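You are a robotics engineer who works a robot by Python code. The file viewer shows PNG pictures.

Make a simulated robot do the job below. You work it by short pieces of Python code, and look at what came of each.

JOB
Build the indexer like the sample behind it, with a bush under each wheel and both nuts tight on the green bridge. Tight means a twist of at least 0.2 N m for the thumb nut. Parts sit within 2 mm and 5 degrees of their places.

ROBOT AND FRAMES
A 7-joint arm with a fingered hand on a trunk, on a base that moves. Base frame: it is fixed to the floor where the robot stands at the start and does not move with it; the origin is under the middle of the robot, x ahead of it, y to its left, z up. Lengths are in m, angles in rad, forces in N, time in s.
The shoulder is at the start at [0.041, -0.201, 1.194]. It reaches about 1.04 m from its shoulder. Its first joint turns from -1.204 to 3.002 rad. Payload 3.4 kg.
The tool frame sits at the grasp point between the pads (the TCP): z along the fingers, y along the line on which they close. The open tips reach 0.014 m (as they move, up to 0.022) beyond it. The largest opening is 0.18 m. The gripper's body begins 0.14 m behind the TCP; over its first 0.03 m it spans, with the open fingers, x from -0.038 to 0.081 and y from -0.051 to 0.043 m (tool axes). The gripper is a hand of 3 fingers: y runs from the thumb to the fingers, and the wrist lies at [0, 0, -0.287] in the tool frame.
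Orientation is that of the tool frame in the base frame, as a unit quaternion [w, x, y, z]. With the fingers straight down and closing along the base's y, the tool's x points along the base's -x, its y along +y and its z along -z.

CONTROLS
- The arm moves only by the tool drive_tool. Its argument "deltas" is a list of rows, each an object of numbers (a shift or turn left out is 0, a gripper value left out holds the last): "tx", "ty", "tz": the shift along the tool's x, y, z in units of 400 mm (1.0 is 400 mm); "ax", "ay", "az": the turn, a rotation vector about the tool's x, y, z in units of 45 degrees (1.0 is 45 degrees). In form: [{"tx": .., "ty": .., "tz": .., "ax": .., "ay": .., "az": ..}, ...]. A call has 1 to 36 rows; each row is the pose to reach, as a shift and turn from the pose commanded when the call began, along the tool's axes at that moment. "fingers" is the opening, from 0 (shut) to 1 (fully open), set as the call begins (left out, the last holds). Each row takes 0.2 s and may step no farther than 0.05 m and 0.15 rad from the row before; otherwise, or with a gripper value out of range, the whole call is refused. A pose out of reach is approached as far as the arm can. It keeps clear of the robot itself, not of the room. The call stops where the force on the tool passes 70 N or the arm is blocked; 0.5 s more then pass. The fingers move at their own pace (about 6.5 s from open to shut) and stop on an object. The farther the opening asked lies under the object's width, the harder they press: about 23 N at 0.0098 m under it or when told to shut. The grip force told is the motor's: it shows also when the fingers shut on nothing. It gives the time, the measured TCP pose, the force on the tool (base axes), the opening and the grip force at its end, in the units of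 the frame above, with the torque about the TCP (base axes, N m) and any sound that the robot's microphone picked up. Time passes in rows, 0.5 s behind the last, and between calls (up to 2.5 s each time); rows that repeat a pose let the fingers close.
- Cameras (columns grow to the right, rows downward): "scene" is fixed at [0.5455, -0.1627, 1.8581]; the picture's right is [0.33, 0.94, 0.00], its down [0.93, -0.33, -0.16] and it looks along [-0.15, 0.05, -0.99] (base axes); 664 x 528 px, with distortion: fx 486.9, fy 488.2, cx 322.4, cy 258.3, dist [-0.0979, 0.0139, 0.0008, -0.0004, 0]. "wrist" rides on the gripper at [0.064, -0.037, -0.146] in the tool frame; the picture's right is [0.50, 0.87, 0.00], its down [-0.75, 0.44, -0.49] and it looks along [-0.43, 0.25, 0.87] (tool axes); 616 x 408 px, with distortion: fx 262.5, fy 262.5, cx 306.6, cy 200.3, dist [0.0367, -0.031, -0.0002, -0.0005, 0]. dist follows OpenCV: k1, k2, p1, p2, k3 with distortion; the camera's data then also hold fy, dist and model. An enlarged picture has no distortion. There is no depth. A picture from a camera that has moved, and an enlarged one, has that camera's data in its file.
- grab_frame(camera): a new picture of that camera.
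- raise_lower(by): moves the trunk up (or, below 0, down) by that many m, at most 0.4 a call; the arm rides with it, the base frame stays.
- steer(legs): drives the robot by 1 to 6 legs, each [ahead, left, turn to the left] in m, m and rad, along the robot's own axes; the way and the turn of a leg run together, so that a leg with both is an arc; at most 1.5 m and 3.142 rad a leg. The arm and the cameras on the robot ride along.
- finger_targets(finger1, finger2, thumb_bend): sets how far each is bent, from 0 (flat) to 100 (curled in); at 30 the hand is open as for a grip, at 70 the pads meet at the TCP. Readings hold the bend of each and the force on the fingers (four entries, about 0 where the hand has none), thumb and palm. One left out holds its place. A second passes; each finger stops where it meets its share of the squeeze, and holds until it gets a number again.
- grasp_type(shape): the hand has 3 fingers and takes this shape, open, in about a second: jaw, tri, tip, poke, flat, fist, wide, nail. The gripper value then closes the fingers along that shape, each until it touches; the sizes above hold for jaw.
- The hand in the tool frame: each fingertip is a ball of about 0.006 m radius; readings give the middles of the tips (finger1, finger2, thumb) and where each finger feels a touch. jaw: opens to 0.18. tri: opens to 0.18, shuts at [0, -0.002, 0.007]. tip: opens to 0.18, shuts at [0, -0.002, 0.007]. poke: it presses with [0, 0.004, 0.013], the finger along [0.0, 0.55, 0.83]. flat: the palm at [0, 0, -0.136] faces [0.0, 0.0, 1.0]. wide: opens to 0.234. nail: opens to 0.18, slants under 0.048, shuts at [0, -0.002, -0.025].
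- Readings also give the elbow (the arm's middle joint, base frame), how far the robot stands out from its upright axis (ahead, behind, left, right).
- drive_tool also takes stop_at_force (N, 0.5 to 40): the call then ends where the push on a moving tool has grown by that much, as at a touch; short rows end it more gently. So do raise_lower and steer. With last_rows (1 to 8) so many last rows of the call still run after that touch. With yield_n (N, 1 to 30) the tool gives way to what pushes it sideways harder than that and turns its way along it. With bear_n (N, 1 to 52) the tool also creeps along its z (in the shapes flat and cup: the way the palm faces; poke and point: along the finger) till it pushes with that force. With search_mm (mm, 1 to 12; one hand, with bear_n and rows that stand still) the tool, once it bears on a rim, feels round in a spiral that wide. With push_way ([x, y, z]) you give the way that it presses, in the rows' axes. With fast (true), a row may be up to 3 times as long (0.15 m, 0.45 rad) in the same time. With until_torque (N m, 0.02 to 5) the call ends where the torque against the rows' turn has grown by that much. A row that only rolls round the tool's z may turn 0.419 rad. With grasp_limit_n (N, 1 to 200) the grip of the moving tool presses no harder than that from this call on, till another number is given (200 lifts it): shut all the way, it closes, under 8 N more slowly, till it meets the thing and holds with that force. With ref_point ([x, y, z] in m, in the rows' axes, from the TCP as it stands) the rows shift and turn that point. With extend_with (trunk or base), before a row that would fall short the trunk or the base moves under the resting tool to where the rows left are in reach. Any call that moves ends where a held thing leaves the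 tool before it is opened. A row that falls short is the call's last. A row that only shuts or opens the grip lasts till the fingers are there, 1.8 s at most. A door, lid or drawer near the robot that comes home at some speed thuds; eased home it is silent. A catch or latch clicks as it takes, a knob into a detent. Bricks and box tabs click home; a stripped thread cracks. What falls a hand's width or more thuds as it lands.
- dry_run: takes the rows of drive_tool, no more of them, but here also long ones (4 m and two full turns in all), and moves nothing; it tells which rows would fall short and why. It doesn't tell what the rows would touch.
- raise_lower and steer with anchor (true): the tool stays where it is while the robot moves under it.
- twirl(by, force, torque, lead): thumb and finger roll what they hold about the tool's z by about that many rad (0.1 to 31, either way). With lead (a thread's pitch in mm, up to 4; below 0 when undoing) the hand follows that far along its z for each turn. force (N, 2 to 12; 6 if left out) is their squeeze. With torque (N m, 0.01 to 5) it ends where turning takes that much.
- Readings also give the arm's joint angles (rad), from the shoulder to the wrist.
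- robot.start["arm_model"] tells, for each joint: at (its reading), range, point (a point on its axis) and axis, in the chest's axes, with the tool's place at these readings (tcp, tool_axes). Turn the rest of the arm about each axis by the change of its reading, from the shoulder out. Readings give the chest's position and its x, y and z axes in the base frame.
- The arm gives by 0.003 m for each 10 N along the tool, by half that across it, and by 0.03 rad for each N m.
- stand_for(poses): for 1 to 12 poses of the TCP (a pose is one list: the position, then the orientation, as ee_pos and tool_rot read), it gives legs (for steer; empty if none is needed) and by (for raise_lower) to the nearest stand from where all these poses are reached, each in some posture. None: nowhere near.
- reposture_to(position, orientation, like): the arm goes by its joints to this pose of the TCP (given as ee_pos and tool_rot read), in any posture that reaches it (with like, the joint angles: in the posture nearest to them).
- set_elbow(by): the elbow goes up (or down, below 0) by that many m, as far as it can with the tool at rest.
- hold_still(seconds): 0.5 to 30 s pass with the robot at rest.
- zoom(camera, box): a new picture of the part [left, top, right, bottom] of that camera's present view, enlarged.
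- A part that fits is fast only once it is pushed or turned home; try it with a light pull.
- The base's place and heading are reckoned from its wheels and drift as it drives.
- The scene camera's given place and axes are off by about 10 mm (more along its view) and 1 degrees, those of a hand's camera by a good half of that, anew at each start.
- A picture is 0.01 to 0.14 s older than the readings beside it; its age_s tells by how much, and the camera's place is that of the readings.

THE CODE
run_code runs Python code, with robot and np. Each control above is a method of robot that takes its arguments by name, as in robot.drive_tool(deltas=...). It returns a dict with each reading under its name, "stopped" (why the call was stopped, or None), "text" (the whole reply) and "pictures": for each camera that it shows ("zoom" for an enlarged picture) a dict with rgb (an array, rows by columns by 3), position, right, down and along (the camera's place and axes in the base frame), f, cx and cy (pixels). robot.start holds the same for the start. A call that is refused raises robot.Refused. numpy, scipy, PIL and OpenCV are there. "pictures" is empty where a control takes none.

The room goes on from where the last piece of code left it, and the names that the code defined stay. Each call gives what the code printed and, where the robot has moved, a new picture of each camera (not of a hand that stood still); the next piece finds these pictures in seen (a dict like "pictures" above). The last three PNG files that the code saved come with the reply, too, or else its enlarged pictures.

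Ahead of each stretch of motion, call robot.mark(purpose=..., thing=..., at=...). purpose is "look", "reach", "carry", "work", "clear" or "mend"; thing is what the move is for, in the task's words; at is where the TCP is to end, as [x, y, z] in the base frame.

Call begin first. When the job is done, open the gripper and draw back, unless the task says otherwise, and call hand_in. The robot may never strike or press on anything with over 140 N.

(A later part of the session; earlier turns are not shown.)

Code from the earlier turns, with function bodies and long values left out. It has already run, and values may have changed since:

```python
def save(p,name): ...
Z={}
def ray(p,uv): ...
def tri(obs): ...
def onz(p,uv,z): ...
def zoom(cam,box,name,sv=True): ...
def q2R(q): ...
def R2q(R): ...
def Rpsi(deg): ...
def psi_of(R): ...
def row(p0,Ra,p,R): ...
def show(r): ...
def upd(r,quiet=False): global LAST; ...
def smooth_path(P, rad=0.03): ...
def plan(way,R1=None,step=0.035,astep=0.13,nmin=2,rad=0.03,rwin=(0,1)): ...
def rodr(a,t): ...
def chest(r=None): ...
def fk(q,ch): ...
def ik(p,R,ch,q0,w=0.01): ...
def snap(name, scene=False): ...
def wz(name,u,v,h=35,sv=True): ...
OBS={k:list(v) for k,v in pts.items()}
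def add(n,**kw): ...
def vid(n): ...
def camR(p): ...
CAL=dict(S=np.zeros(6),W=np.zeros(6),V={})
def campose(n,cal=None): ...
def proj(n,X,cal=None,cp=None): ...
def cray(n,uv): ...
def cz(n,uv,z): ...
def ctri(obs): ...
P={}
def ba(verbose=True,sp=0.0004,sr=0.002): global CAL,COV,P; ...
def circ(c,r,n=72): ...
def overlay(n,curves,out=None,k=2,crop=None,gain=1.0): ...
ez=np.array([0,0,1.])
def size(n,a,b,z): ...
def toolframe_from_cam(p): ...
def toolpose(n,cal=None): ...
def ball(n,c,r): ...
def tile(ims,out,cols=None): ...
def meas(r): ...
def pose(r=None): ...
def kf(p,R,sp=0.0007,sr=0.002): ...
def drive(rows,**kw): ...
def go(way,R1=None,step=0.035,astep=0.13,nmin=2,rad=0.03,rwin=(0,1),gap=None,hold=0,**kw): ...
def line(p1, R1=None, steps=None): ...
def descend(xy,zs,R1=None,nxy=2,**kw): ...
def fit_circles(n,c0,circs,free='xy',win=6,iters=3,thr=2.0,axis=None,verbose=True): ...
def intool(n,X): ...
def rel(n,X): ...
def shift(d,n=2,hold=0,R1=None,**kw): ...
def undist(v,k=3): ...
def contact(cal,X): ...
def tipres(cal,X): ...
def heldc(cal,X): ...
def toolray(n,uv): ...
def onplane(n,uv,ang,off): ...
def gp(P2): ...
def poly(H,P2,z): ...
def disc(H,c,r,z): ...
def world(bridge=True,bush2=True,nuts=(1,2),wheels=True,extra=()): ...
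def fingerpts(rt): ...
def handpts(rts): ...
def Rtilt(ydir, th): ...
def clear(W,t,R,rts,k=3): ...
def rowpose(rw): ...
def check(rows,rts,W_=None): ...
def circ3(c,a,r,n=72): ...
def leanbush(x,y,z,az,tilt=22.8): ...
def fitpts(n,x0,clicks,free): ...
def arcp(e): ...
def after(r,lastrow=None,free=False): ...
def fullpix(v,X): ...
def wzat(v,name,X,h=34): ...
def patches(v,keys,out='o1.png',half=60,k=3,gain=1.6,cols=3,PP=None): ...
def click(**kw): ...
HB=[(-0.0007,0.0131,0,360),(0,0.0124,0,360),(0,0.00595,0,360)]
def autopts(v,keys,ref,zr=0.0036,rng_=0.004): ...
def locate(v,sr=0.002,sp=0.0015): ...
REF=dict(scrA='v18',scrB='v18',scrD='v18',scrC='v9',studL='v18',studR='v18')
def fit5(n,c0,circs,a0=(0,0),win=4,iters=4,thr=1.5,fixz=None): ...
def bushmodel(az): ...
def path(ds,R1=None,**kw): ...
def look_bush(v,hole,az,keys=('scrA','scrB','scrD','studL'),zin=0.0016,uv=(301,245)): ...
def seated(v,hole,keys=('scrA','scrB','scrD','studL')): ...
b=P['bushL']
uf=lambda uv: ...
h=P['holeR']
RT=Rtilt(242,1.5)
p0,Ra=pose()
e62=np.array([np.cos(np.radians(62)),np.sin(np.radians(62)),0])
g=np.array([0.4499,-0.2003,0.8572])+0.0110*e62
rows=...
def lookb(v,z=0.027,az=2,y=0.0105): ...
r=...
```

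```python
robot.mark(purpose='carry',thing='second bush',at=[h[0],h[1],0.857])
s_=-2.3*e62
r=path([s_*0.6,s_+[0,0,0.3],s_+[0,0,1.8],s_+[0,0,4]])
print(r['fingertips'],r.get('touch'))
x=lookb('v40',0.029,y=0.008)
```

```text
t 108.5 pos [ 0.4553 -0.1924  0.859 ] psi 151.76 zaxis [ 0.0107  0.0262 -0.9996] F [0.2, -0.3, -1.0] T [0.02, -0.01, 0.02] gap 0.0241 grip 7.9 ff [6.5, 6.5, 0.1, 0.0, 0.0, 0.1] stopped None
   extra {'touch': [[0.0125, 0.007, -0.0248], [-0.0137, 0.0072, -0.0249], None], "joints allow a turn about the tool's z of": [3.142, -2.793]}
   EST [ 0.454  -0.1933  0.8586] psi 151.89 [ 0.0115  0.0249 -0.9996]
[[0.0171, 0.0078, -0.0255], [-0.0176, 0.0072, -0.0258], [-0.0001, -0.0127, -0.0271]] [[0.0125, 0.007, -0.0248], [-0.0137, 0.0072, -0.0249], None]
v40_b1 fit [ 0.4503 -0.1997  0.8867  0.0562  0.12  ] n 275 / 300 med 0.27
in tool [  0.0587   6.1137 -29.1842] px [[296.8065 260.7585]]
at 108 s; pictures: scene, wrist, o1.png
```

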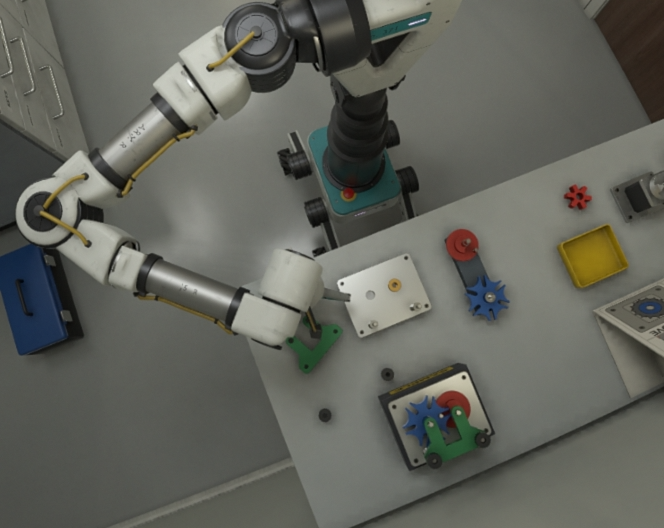

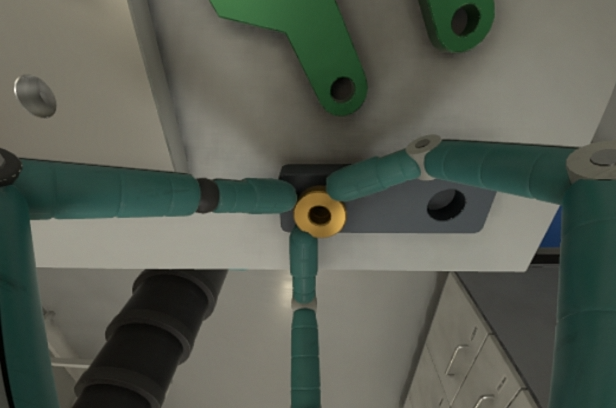

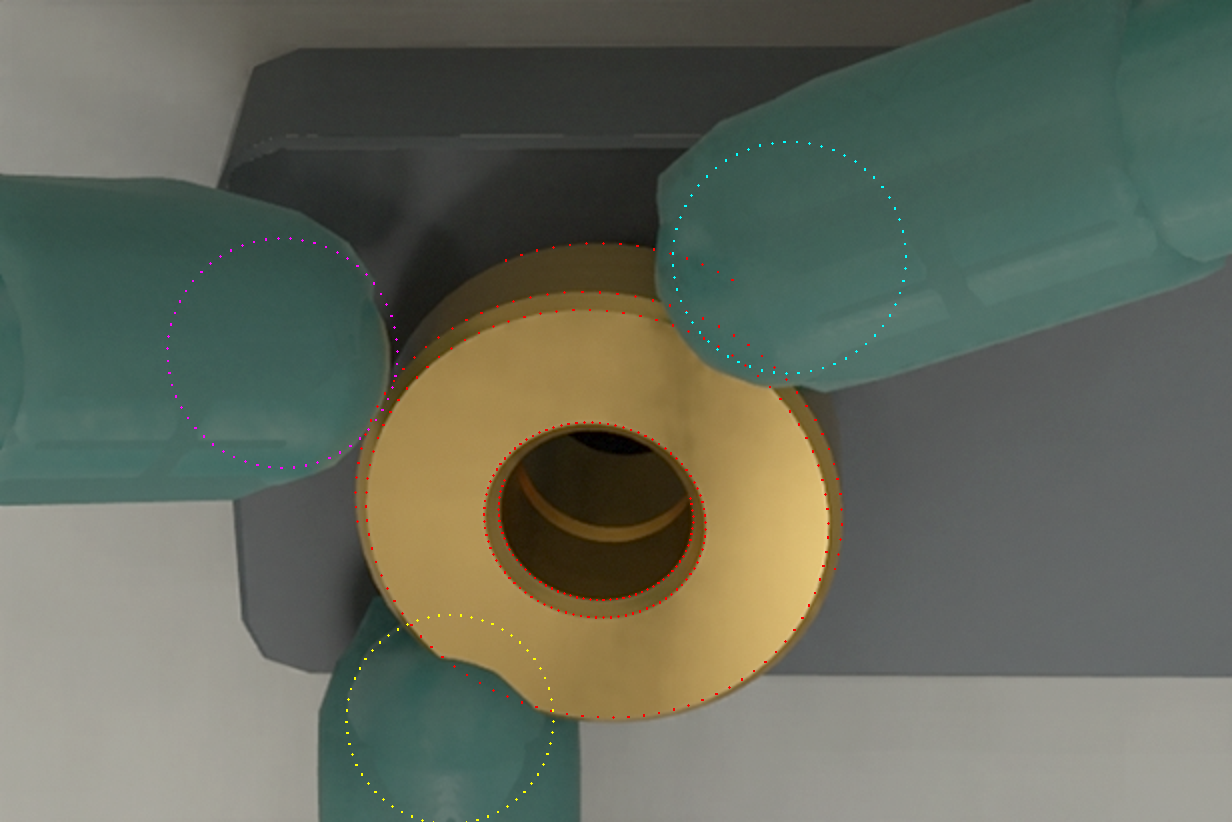

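```python
s_=-2.9*e62
r=path([s_*0.4+[0,0,0.3],s_*0.8+[0,0,0.7],s_+[0,0,1.2]])
print(r['fingertips'],r.get('touch'))
x=lookb('v41',0.029,y=0.007)
```

```text
t 109.4 pos [ 0.4521 -0.1947  0.8591] psi 151.76 zaxis [ 0.0107  0.0262 -0.9996] F [0.6, 0.3, -0.5] T [-0.01, 0.02, 0.02] gap 0.0242 grip 8.0 ff [6.7, 6.7, 0.1, 0.1, 0.0, 0.0] stopped None
   extra {'touch': [[0.0129, 0.0069, -0.0257], [-0.0133, 0.0072, -0.0262], None], "joints allow a turn about the tool's z of": [3.142, -2.793]}
   EST [ 0.4524 -0.1958  0.8594] psi 151.87 [ 0.0115  0.025  -0.9996]
[[0.0171, 0.0078, -0.0255], [-0.0176, 0.0072, -0.0258], [-0.0001, -0.0127, -0.0271]] [[0.0129, 0.0069, -0.0257], [-0.0133, 0.0072, -0.0262], None]
v41_b1 fit [ 0.4488 -0.2031  0.8874 -0.0212 -0.0255] n 265 / 300 med 0.44
in tool [  0.179    6.1816 -29.2864] px [[297.9748 260.7307]]
at 109 s; pictures: scene, wrist, o1.png
```

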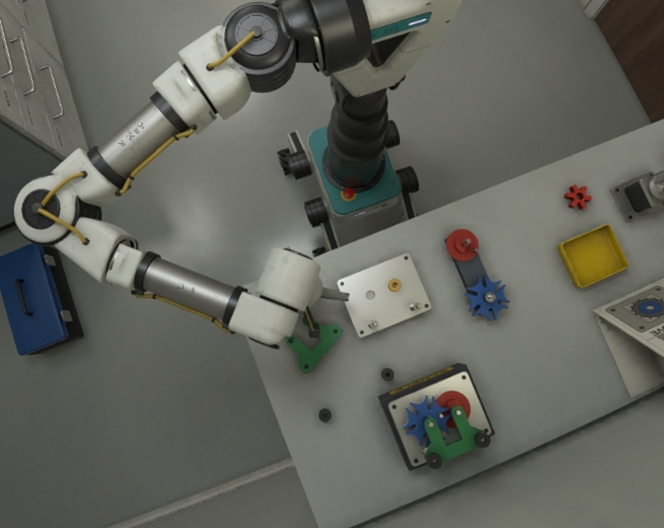

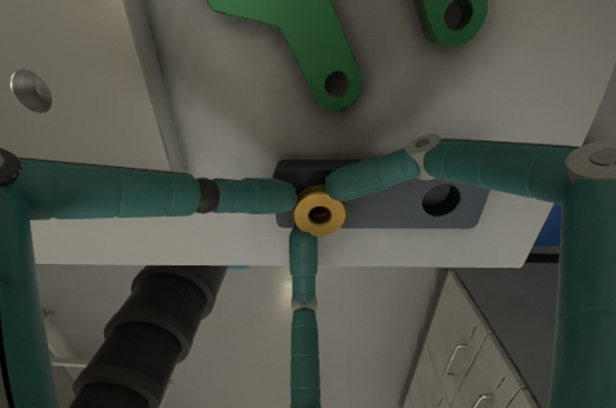

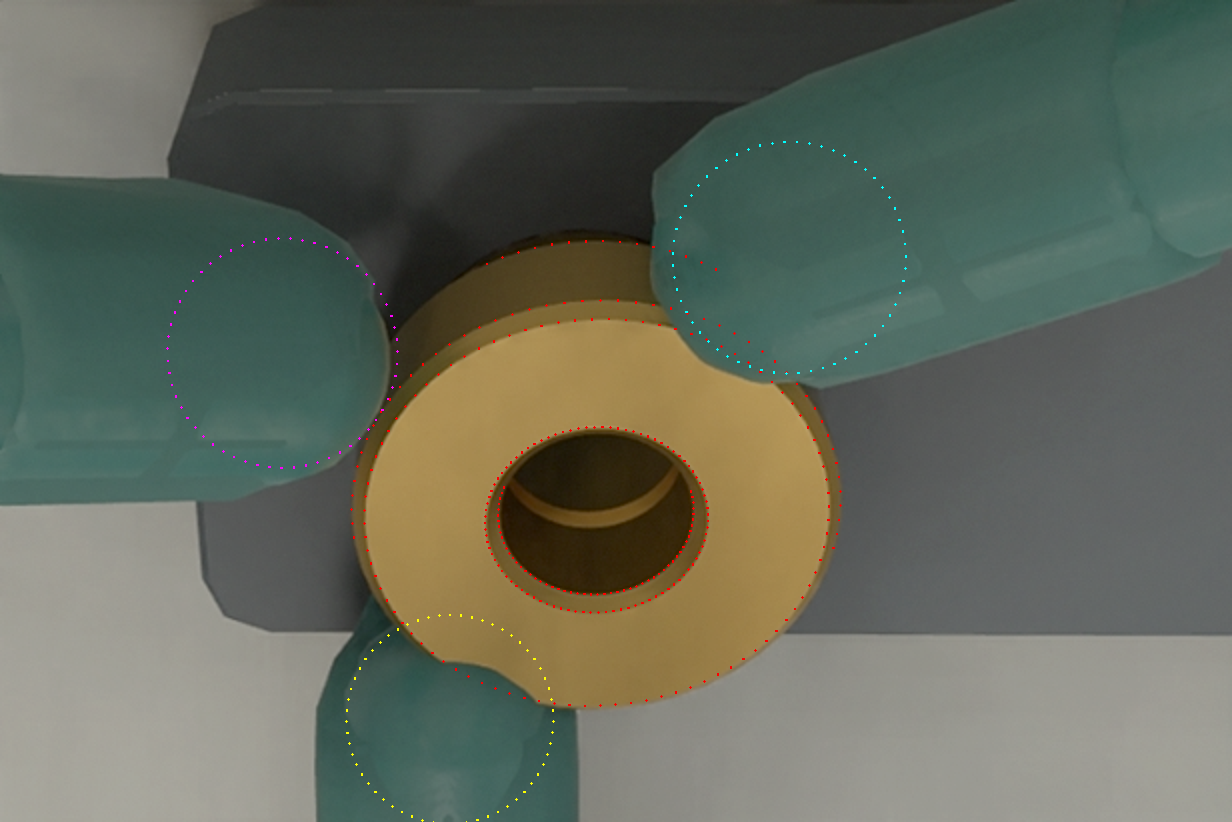

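```python
SHAPE='nail'
def fingerpts(rt,th=False):
    if SHAPE=='tip':
        R_=[6,23.6,29,96]; tip=np.array([rt,7.]); ds=np.array([np.interp(rt,R_,[34,47,51,90]),np.interp(rt,R_,[-21,-25,-26,-33])]); kn=np.array([np.interp(rt,R_,[50,59,62,74]),np.interp(rt,R_,[-72,-75,-77,-84])])
    else:
        tip=np.array([rt,-25.5]); d=rt-25
        ds,kn=(np.array([53+0.85*d,-52.]),np.array([87+0.6*d,-90.])) if th else (np.array([61+0.9*d,-41.]),np.array([78+0.5*d,-86.]))
    ba_=np.array([28,-150.]); u=(ds-tip)/np.linalg.norm(ds-tip); back=np.array([-u[1],u[0]])
    L=[(tip,5.5),(tip-5.0*u+4.4*back,1.0)]+[(tip+s*u,6.5+s*0.08) for s in(7,12,17,22,28,34,40)]+[(ds+(kn-ds)*t,9.5+1.5*t) for t in np.linspace(.15,1,7)]+[(kn+(ba_-kn)*t,12) for t in np.linspace(.15,1,6)]
    return L
W=world(bush2=False,extra=[(P['holeL'],0.013,0.882)])
p0,_=pose(); RI=Rtilt(212,0.5); gi=P['holeR']+[0,0,0.0185+0.006]-RI@np.array([0.0002,0.0062,-0.0285]); print(gi)
rows=plan([p0+0.0007*e62+[0,0,0.006],p0+[0,0,0.026],[0.468,-0.09,0.886],gi+[0,0,0.012],gi],RI,step=0.016,rad=0.015,rwin=(0.15,0.8)); check(rows,(19,19,13)); print(len(rows))
```

```text
[ 0.5049 -0.0693  0.8704]
[('f11', 5.3), ('f11', 10.3), ('f11', 18.5), ('f11', 28.0), ('f11', 29.8), ('f11', 30.0), ('th1', 31.8), ('th1', 28.6), ('f11', 29.2), ('f11', 28.6), ('f11', 29.2), ('f11', 28.0), ('f21', 26.3), ('f21', 21.2), ('f21', 16.2), ('f21', 14.6)]
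16
at 109 s; pictures: none, as the robot has not moved
```

```python
robot.mark(purpose='carry',thing='second bush',at=(gi-[0,0,0.014]).tolist())
r=drive(rows)
print(r['fingertips'],r.get('touch'))
x=lookb('v42',0.029,az=-28,y=0.0062); undist('v42'); autopts('v42',['scrA','scrB','scrC','scrD','studR'],REF); locate('v42')
x,pp=fit5('v42_b1',x[:3]+CAL['V']['v42'][3:],bushmodel(-28),a0=x[3:]); print('top-hole',(x[:3]-P['holeR'])*1000,'bottom',(x[:3]-0.0185*np.array([x[3],x[4],1])-P['holeR'])*1000)
overlay('v42_b1',[pp,circ(P['holeR'],.0094)],'o1.png',gain=1.4)
```

```text
t 113.0 pos [ 0.5053 -0.0697  0.8701] psi 122.10 zaxis [ 0.0101  0.0058 -0.9999] F [0.0, 0.0, -0.6] T [0.0, 0.0, 0.01] gap 0.0242 grip 8.0 ff [6.7, 6.5, 0.0, 0.0, 0.0, 0.0] stopped None
   extra {'touch': [[0.0124, 0.0064, -0.0249], [-0.0132, 0.0064, -0.0249], None], "joints allow a turn about the tool's z of": [2.443, -3.491]}
   EST [ 0.5052 -0.0695  0.8704] psi 122.02 [ 0.0077  0.0047 -1.    ]
[[0.0171, 0.0078, -0.0255], [-0.0176, 0.0072, -0.0258], [-0.0001, -0.0127, -0.0271]] [[0.0124, 0.0064, -0.0249], [-0.0132, 0.0064, -0.0249], None]
v42_b1 fit [ 0.5005 -0.0734  0.8995 -0.0072  0.0032] n 258 / 300 med 0.26
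in tool [  0.1426   6.0559 -29.1499] px [[296.7359 259.7874]]
scrA score 0.88 [ 0.32 -0.72]
scrB score 0.85 [0.4  0.24]
scrC score 0.85 [1.12 0.08]
scrD score 0.24 [ 0.48 -4.  ]
studR score 0.57 [ 1.84 -2.08]
v42 corr [ 0.0024 -0.0008 -0.0032 -0.001   0.0001 -0.0007] res [-4.2  0.3  0.9  0.6  0.7 -0.6]
v42_b1 fit [ 0.4995 -0.0733  0.8988 -0.0079  0.001 ] n 257 / 300 med 0.25
top-hole [-0.078  -0.4236 24.3669] bottom [ 0.0686 -0.4422  5.8669]
at 113 s; pictures: scene, wrist, o1.png
```

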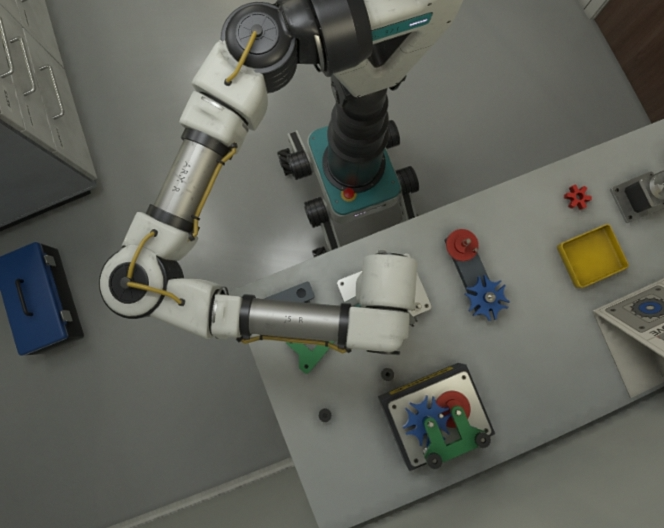

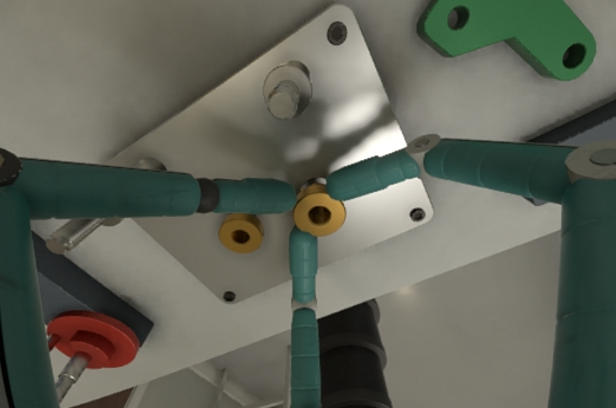

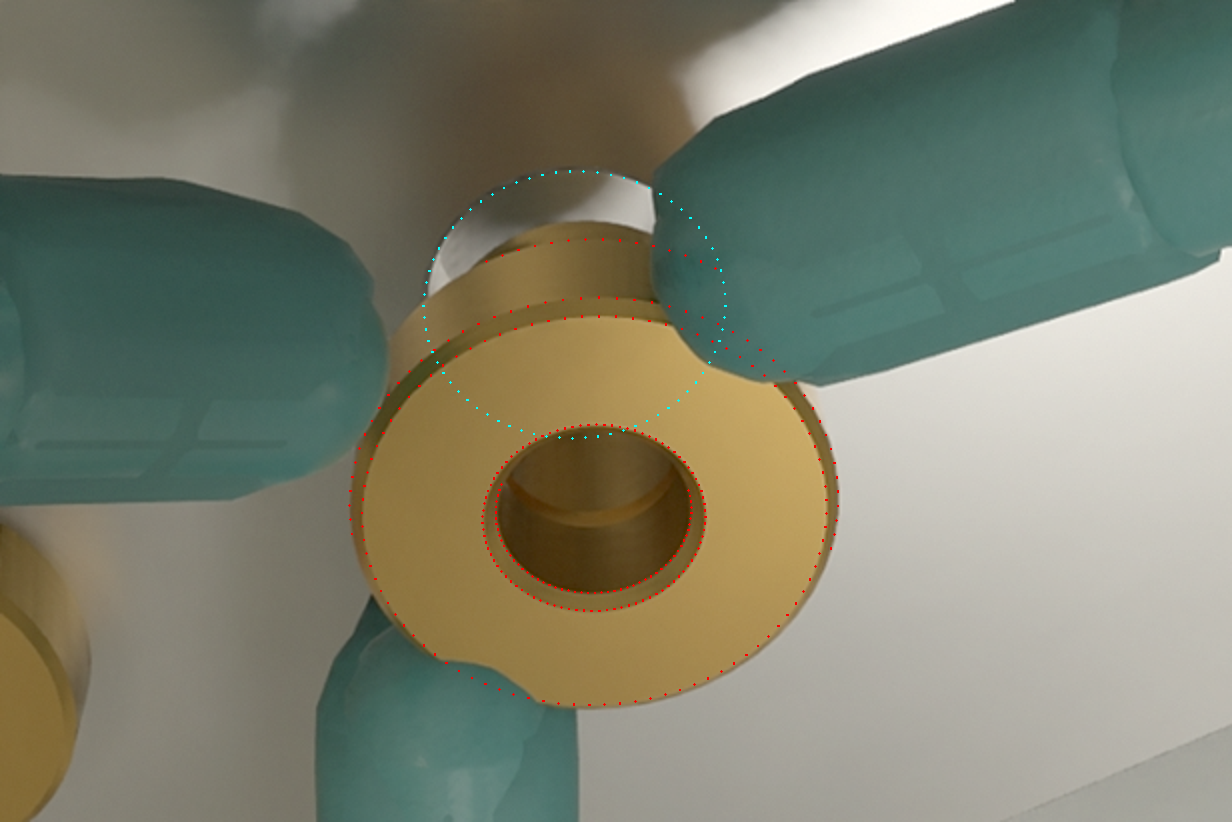

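```python
for k_ in('scrA','scrB','scrC'): REF[k_]='v42'
def lookins(v):
    x=lookb(v,0.029,az=-28,y=0.0062); undist(v); autopts(v,['scrA','scrB','scrC'],REF); locate(v)
    x,pp=fit5(v+'_b1',x[:3]+CAL['V'][v][3:],bushmodel(-28),a0=x[3:]); print('top-hole',(x[:3]-P['holeR'])*1000,'bottom',(x[:3]-0.0185*np.array([x[3],x[4],1])-P['holeR'])*1000)
    overlay(v+'_b1',[pp,circ(P['holeR'],.0094)],'o1.png',gain=1.4); return x
r=path([(0,0.3,-2),(0,0.35,-4),(0,0.35,-5)])
x=lookins('v43')
```

```text
t 113.9 pos [ 0.5051 -0.0689  0.8654] psi 122.20 zaxis [ 0.0101  0.0059 -0.9999] F [0.0, 0.2, -0.7] T [0.01, -0.02, 0.01] gap 0.0242 grip 7.9 ff [6.5, 6.5, 0.0, 0.0, 0.1, 0.0] stopped None
   extra {'touch': [[0.013, 0.0071, -0.0248], [-0.0135, 0.0069, -0.0248], None], "joints allow a turn about the tool's z of": [2.443, -3.491]}
   EST [ 0.5051 -0.0689  0.8653] psi 122.04 [ 0.008   0.0047 -1.    ]
v43_b1 fit [ 0.4995 -0.0714  0.894  -0.0063  0.0029] n 257 / 300 med 0.27
in tool [  0.1225   6.0699 -29.1146] px [[296.7361 259.7967]]
scrA score 0.99 [0.16 0.64]
scrB score 1.00 [0.24 1.04]
scrC score 0.99 [0.48 1.44]
v43 corr [ 0.0021 -0.0009 -0.0032 -0.0003 -0.0012 -0.0001] res [-4.6  0.4  1.   0.6  0.7 -0.7]
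v43_b1 fit [ 0.4991 -0.0726  0.8939 -0.0074  0.0006] n 258 / 300 med 0.26
top-hole [-0.4906  0.3022 19.5454] bottom [-0.3543  0.2907  1.0454]
at 114 s; pictures: scene, wrist, o1.png
```

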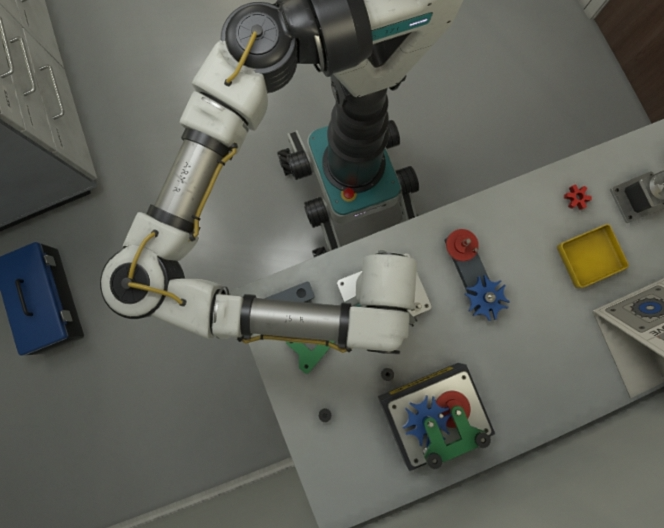

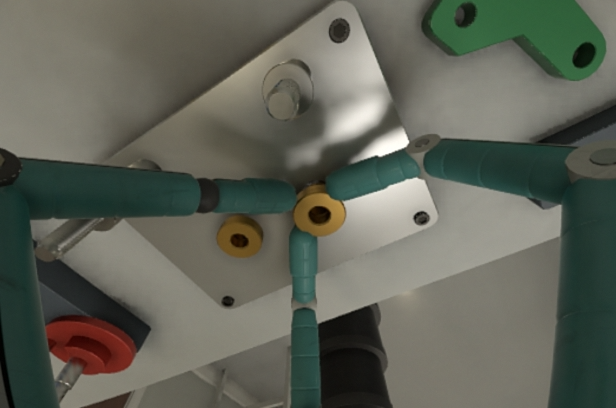

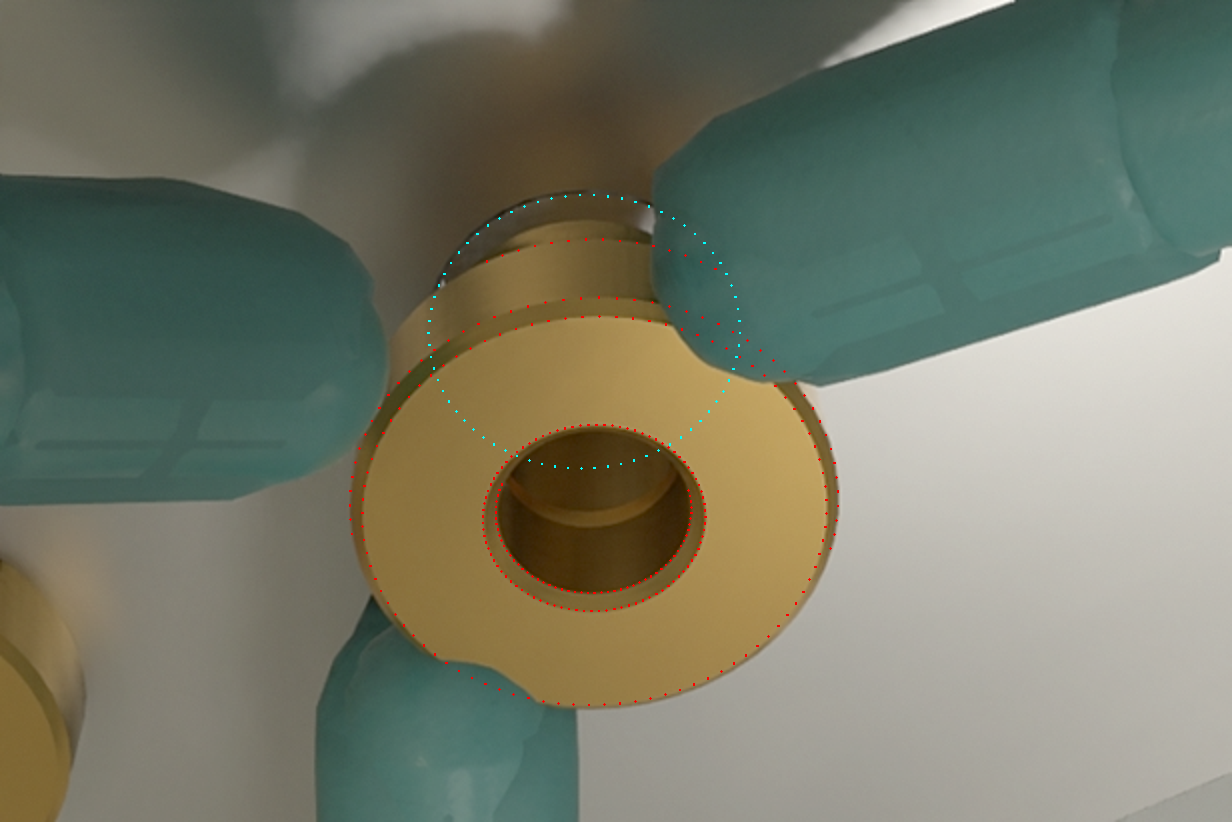

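```python
r=path([(0.5,-0.35,-0.5),(0.5,-0.35,-1.7),(0.5,-0.35,-3),(0.5,-0.35,-4.5),(0.5,-0.35,-6),(0.5,-0.35,-7.5),(0.5,-0.35,-8.7)],stop_at_force=2.5)
print(r['fingertips'],r.get('touch'))
x=lookins('v44')
```

```text
t 115.5 pos [ 0.5062 -0.0686  0.8578] psi 122.10 zaxis [ 0.0101  0.0058 -0.9999] F [-0.4, 0.6, -0.5] T [0.0, 0.0, 0.0] gap 0.0238 grip 7.8 ff [6.5, 6.9, 0.1, 0.0, 0.0, 0.0] stopped None
   extra {'touch': [[0.0126, 0.0071, -0.0249], [-0.0127, 0.0077, -0.0264], None], "joints allow a turn about the tool's z of": [2.443, -3.491]}
   EST [ 0.5059 -0.0692  0.8569] psi 122.06 [ 0.0081  0.0048 -1.    ]
[[0.0171, 0.0078, -0.0255], [-0.0176, 0.0072, -0.0258], [-0.0001, -0.0127, -0.0271]] [[0.0126, 0.0071, -0.0249], [-0.0127, 0.0077, -0.0264], None]
v44_b1 fit [ 0.5013 -0.073   0.8862  0.0212  0.0211] n 255 / 300 med 0.26
in tool [ -0.0907   5.9278 -29.193 ] px [[294.6011 261.098 ]]
scrA score 0.99 [ 1.68 -0.88]
scrB score 0.99 [ 1.68 -1.2 ]
scrC score 0.99 [1.44 0.  ]
v44 corr [ 0.0019 -0.0009 -0.004  -0.0013  0.0004  0.0006] res [-5.2  0.5  1.   0.6  0.6 -0.7]
v44_b1 fit [ 0.5    -0.0726  0.8868  0.0203  0.019 ] n 256 / 300 med 0.26
top-hole [ 0.4062  0.2447 12.3932] bottom [ 0.03   -0.1072 -6.1068]
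at 115 s; pictures: scene, wrist, o1.png
```

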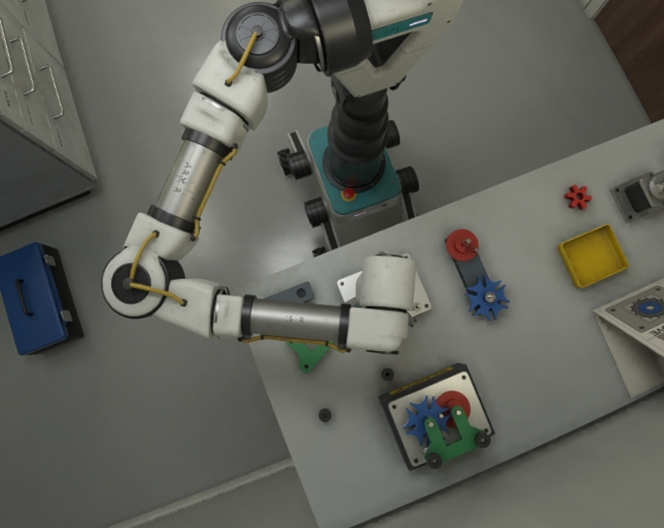

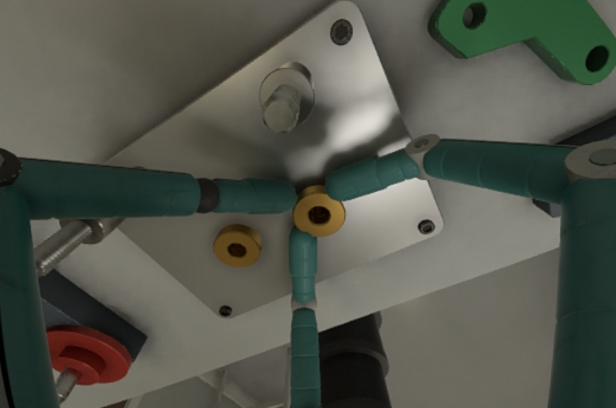

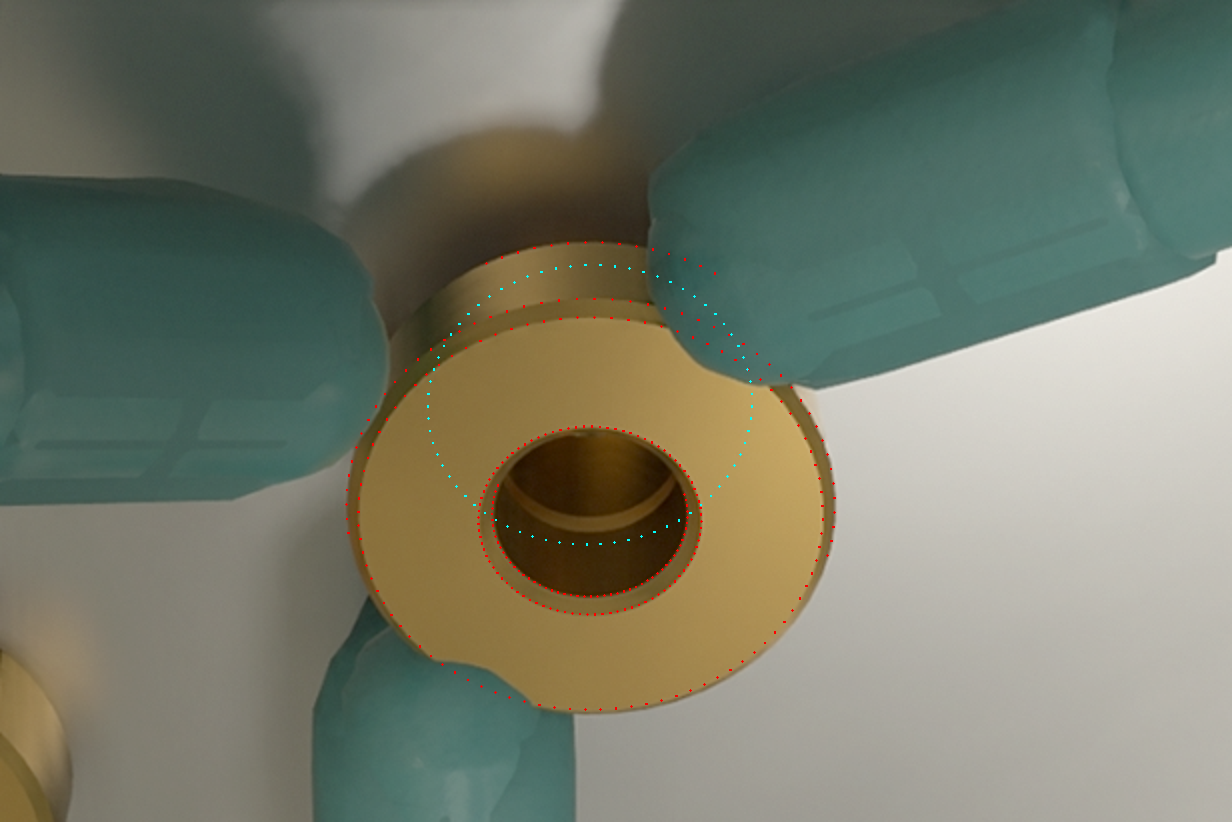

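```python
p0,Ra=pose()
robot.mark(purpose='clear',thing='second bush',at=[0.495,-0.06,0.93])
rows=[row(p0,Ra,p0+[0.0004*u,0.0003*u,0],Ra) for u in(1,2,2)]+plan([p0+[0,0,0.03],[0.485,-0.045,0.965]],Rpsi(128),step=0.03,rad=0.02,rwin=(0.3,1)); check(rows,(24,24,24))
r=drive(rows,fingers=0.036/0.18)
snap('v45',True); undist('v45'); n='v45_b1'; 
u=fullpix('v45',(P['holeR']+P['holeL'])/2)[0]; wz(n,u[0],u[1],40); wzat('v45','red',P['redtop']-0.025*ez,42); save(Z['v45_red'],'v45_red.png')
```

```text
[('f11', 1.0), ('f21', 1.0), ('f21', 1.0), ('f21', 8.5), ('th10', 20.6), ('th8', 19.0), ('th8', 34.7), ('th7', 53.7), ('th7', 60.5)]
t 118.2 pos [ 0.4837 -0.0443  0.9664] psi 127.79 zaxis [-0.0009 -0.0018 -1.    ] F [0.1, 0.3, 0.2] T [0.02, -0.03, 0.01] gap 0.0365 grip 0.0 ff [0.0, 0.0, 0.1, 0.0, 0.1, 0.0] stopped None
   extra {"joints allow a turn about the tool's z of": [2.443, -3.491]}
   EST [ 0.4846 -0.0447  0.9654] psi 127.98 [ 0.     -0.0001 -1.    ]
at 118 s; pictures: scene, wrist, v45_b1.png, v45_red.png
```

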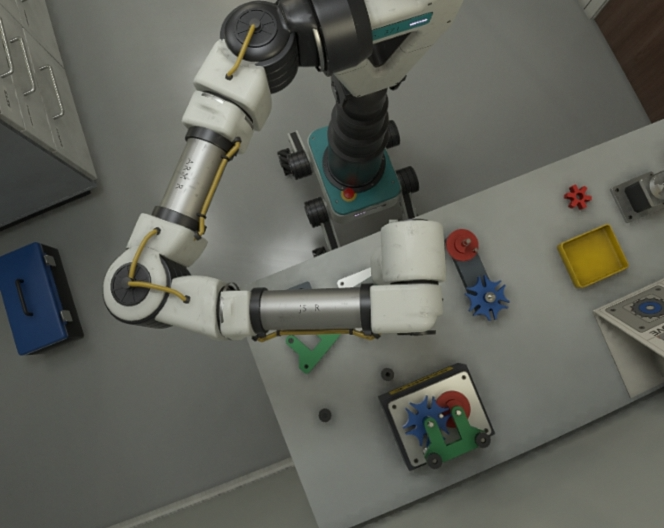

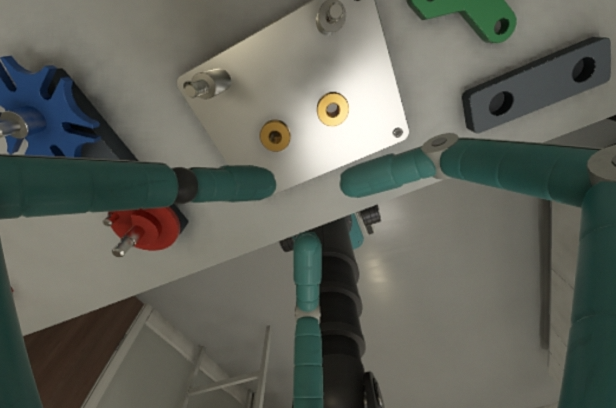

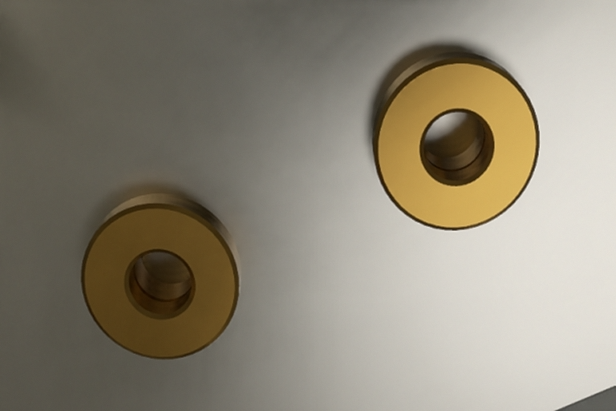

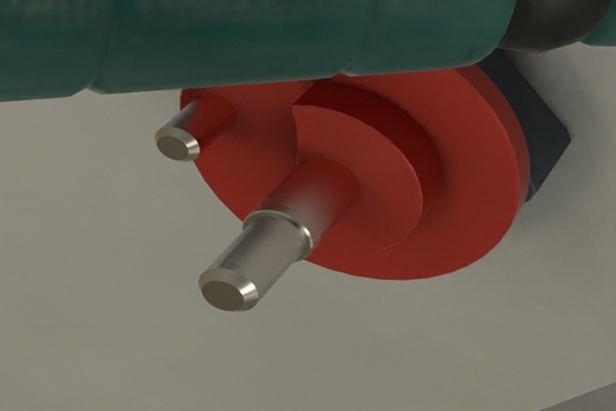

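```python
for k_ in('scrA','scrB','scrC'): OBS[k_]=[o for o in OBS[k_] if vid(o[0]) not in('v42','v43','v44')]
REF.update(scrA='v18',scrB='v18',scrC='v9')
add('v45_red',redtop=(223,295.5),redpin=(172,147.5))
autopts('v45',['scrA','studL','studR'],dict(REF,scrA='v8')); locate('v45')
n='v45_b1'
for k_,uv in(('holeR',(457,147)),('holeL',(160,284.5))):
    c=fit_circles(n,cz(n,uv,0.882),HB[1:],'xyz',win=3); print(k_,(c-P[k_])*1000,(cz(n,uv,0.882)-P[k_])*1000)
# sample pin
X,e=ctri([('s_sample',(329.5,258.5)),('v2_smp',(311,253.5)),('w_sample',(299,253))]); print('sample pin',X,e)
ang=lambda v: np.degrees(np.arctan2(v[1],v[0]))
print('pin dir',ang(X-P['smpRed']),np.linalg.norm((X-P['smpRed'])[:2]),'centre line',ang(P['smpBlue']-P['smpRed']),'plate line',ang(P['holeR']-P['holeL']),'pin now',ang(P['redpin']-P['redtop']),np.linalg.norm((P['redpin']-P['redtop'])[:2]))
T_=P['redtop']
RED=[(0,.0035),(-0.0015,.005),(-0.0165,.005),(-0.017,.0062),(-0.036,.0062),(-0.036,.0165),(-0.045,.0165),(-0.045,.0315),(-0.050,.032)]
tile([overlay(n_,[circ(T_+dz*ez,r_) for dz,r_ in RED],k=2,crop=c_,gain=1.5) for n_,c_ in(('v45_red',[140,40,600,340]),('v8_red',[120,10,500,400]))],'o1.png')
overlay('v11_plate',[circ(T_+dz*ez,r_) for dz,r_ in RED][:0],'o2.png',k=7,crop=[135,50,275,200],gain=1.5);
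```

```text
scrA score 0.88 [-0.32  0.24]
studL score 0.42 [0.48 0.96]
studR score 0.04 [-1.52  1.2 ]
v45 corr [-0.0007 -0.0001  0.0003 -0.0001 -0.0004 -0.001 ] res [-0.1 -0.1 -0.2  1.   0.4 -1. ]
v45_b1 fit [ 0.4993 -0.073   0.8808] n 164 / 180 med 0.42
holeR [-0.2664 -0.0675  6.431 ] [-0.0254 -0.1435  7.6062]
v45_b1 fit [ 0.4974 -0.0201  0.8804] n 145 / 180 med 0.24
holeL [-0.1967  0.5212  6.1677] [0.0882 0.0736 7.8   ]
sample pin [ 0.7484 -0.0369  0.9606] [0.15, 0.38, 0.46]
pin dir -88.06817530185752 0.026146713614571902 centre line -88.1518235362976 plate line -87.79962737372004 pin now 42.56556097423955 0.026338631576784486
at 118 s; pictures: o1.png, o2.png
```

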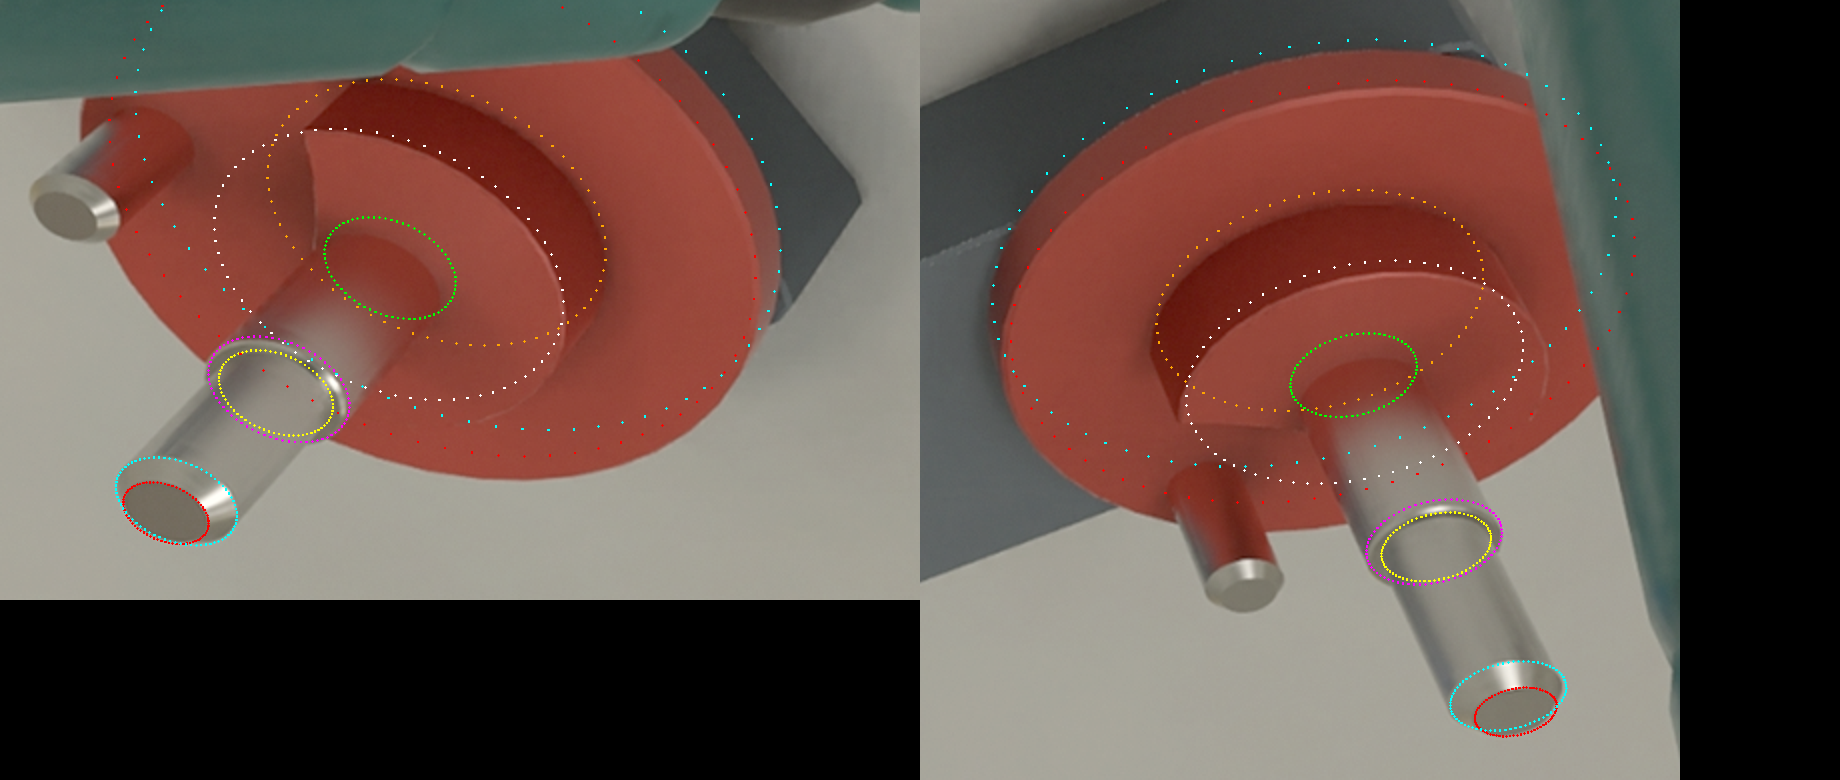

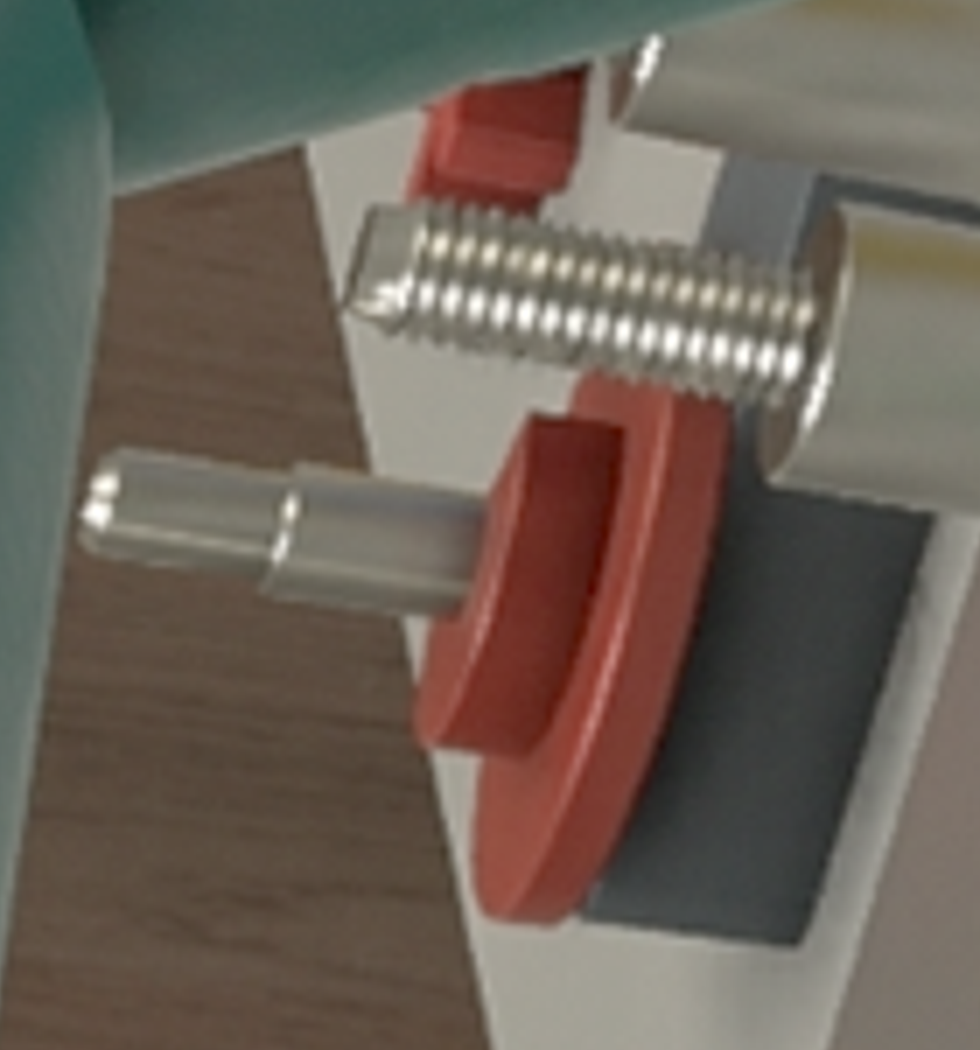

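```python
SHAPE='tip'
W=world(bush2=False,extra=[(P['holeL'],0.013,0.882),(P['holeR'],0.013,0.882)])
T_=P['redtop']
robot.mark(purpose='reach',thing='red wheel',at=[T_[0],T_[1],T_[2]-0.017])
rows=plan([[T_[0],T_[1],0.966],[T_[0],T_[1],0.948]],Rpsi(192),nmin=24,rad=0.02); print(robot.dry_run(deltas=rows)['text'].split('\n')[0])
print([clear(W,*rowpose(rw),(max(20,96-2.8*i),)*3,1)[0][1] for i,rw in enumerate(rows)])
r=upd(robot.grasp_type(shape='tip'))
r=drive(rows,fingers=0.028/0.18)
print(r['fingertips'],r['joint angles'])
snap('v46',True); undist('v46'); wz('v46_r',308,155,58)
```

```text
every row is in reach
[18.5, 18.9, 21.2, 25.4, 32.3, 41.9, 42.8, 45.8, 53.4, 42.8, 34.6, 31.6, 30.4, 26.3, 24.9, 26.5, 30.0, 34.5, 37.7, 37.9, 33.3, 28.9, 25.4, 22.5]
t 119.1 pos [ 0.4837 -0.0443  0.9665] psi 127.79 zaxis [-0.0018  0.0009 -1.    ] F [-0.5, 0.6, 1.3] T [0.0, 0.02, 0.01] gap 0.1761 grip 0.0 ff [0.0, 0.1, 0.1, 0.0, 0.0, 0.0] stopped None
t 124.3 pos [0.469  0.1373 0.9471] psi -168.07 zaxis [ 0.0002 -0.002  -1.    ] F [0.3, 0.4, -0.1] T [-0.01, 0.01, 0.0] gap 0.0274 grip 0.1 ff [0.0, 0.0, 0.1, 0.1, 0.0, 0.0] stopped None
   extra {"joints allow a turn about the tool's z of": [3.142, -2.618]}
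   EST [0.4684 0.1369 0.9476] psi -168.00 [ 0.0001 -0.0002 -1.    ]
[[0.0167, 0.0097, 0.0072], [-0.0175, 0.0095, 0.007], [-0.0002, -0.0205, 0.0069]] [1.609, 0.309, -1.436, 1.857, -1.566, 1.703, -0.234]
at 124 s; pictures: scene, wrist, v46_r.png
```

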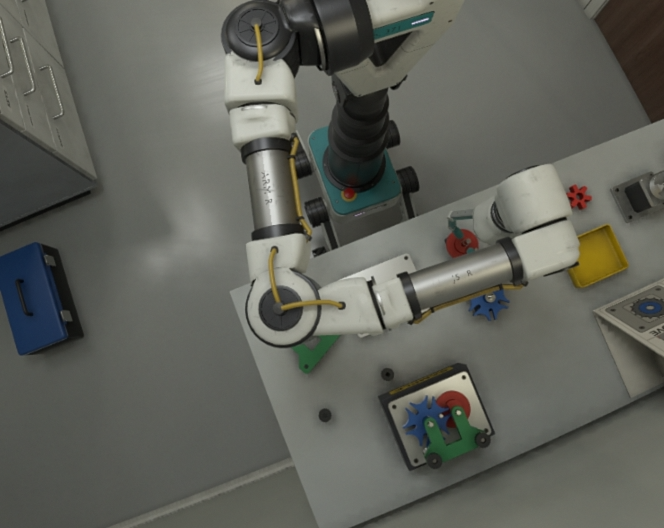

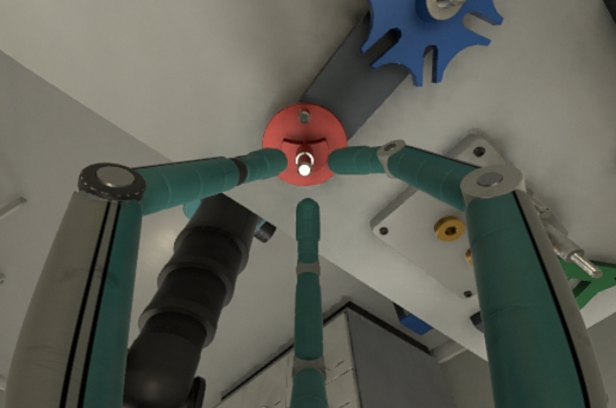

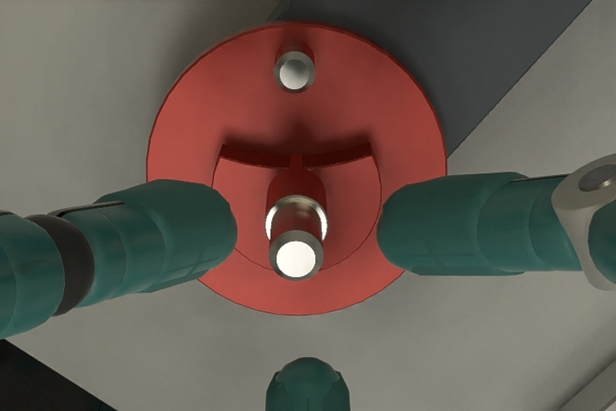

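```python
n='v46_r'; add(n,redtop=(296.5,259),redpin=(294,74.5))
autopts('v46',['scrB','scrD','scrA'],REF)
ba(verbose=False,sp=0.001); print({k:P[k] for k in['holeR','holeL','redtop','redpin','bluetop']},CAL['V']['v46'])
T_=P['redtop']; print('rel',rel(n,T_))
for r_ in(0.0320,0.0325,0.033):
    c=fit_circles(n,T_-0.043*ez,[(0,r_,-40,125),(0,r_,185,260)],'xyz',win=5); print(r_,(c-T_)*1000)
    c=fit_circles('v45_red',T_-0.043*ez,[(0,r_,150,230)],'xy',win=8); print(r_,(c-T_)*1000)
wz('v46_blue',430,45,48)
```

```text
scrB score 0.63 [-1.2  -0.24]
scrD score 0.74 [-0.48 -0.08]
scrA score 0.85 [-0.88 -1.36]
cost 74.02719066737373 n 292
S [-0.0077 -0.0123  0.0038 -0.0137  0.0051  0.0056] [0.0025 0.0026 0.0023 0.0026 0.0025 0.002 ]
W [-0.0077 -0.0005  0.0035 -0.0007  0.0007  0.0115] [0.0009 0.0013 0.002  0.0004 0.0003 0.0008]
{'holeR': array([ 0.4993, -0.0725,  0.8747]), 'holeL': array([ 0.4973, -0.0202,  0.8745]), 'redtop': array([0.468 , 0.1378, 0.9286]), 'redpin': array([0.4872, 0.1553, 0.8994]), 'bluetop': array([0.5836, 0.1425, 0.9285])} [-0.     -0.     -0.0026  0.0007 -0.     -0.0009]
rel [-0.0007  0.0019 -0.0179]
v46_r fit [0.4687 0.1385 0.8899] n 53 / 59 med 0.23
0.032 [  0.7159   0.7617 -38.7249]
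v45_red fit [0.4668 0.1379 0.8856] n 20 / 20 med 0.3
0.032 [ -1.1901   0.1347 -43.    ]
v46_r fit [0.4679 0.1379 0.887 ] n 51 / 59 med 0.02
0.0325 [ -0.0609   0.1091 -41.6945]
v45_red fit [0.4673 0.138  0.8856] n 20 / 20 med 0.17
0.0325 [ -0.6729   0.2105 -43.    ]
v46_r fit [0.4671 0.1372 0.8839] n 52 / 59 med 0.12
0.033 [ -0.8333  -0.5825 -44.7228]
v45_red fit [0.4678 0.1381 0.8856] n 20 / 20 med 0.12
0.033 [ -0.1509   0.3039 -43.    ]
at 124 s; pictures: v46_blue.png
```

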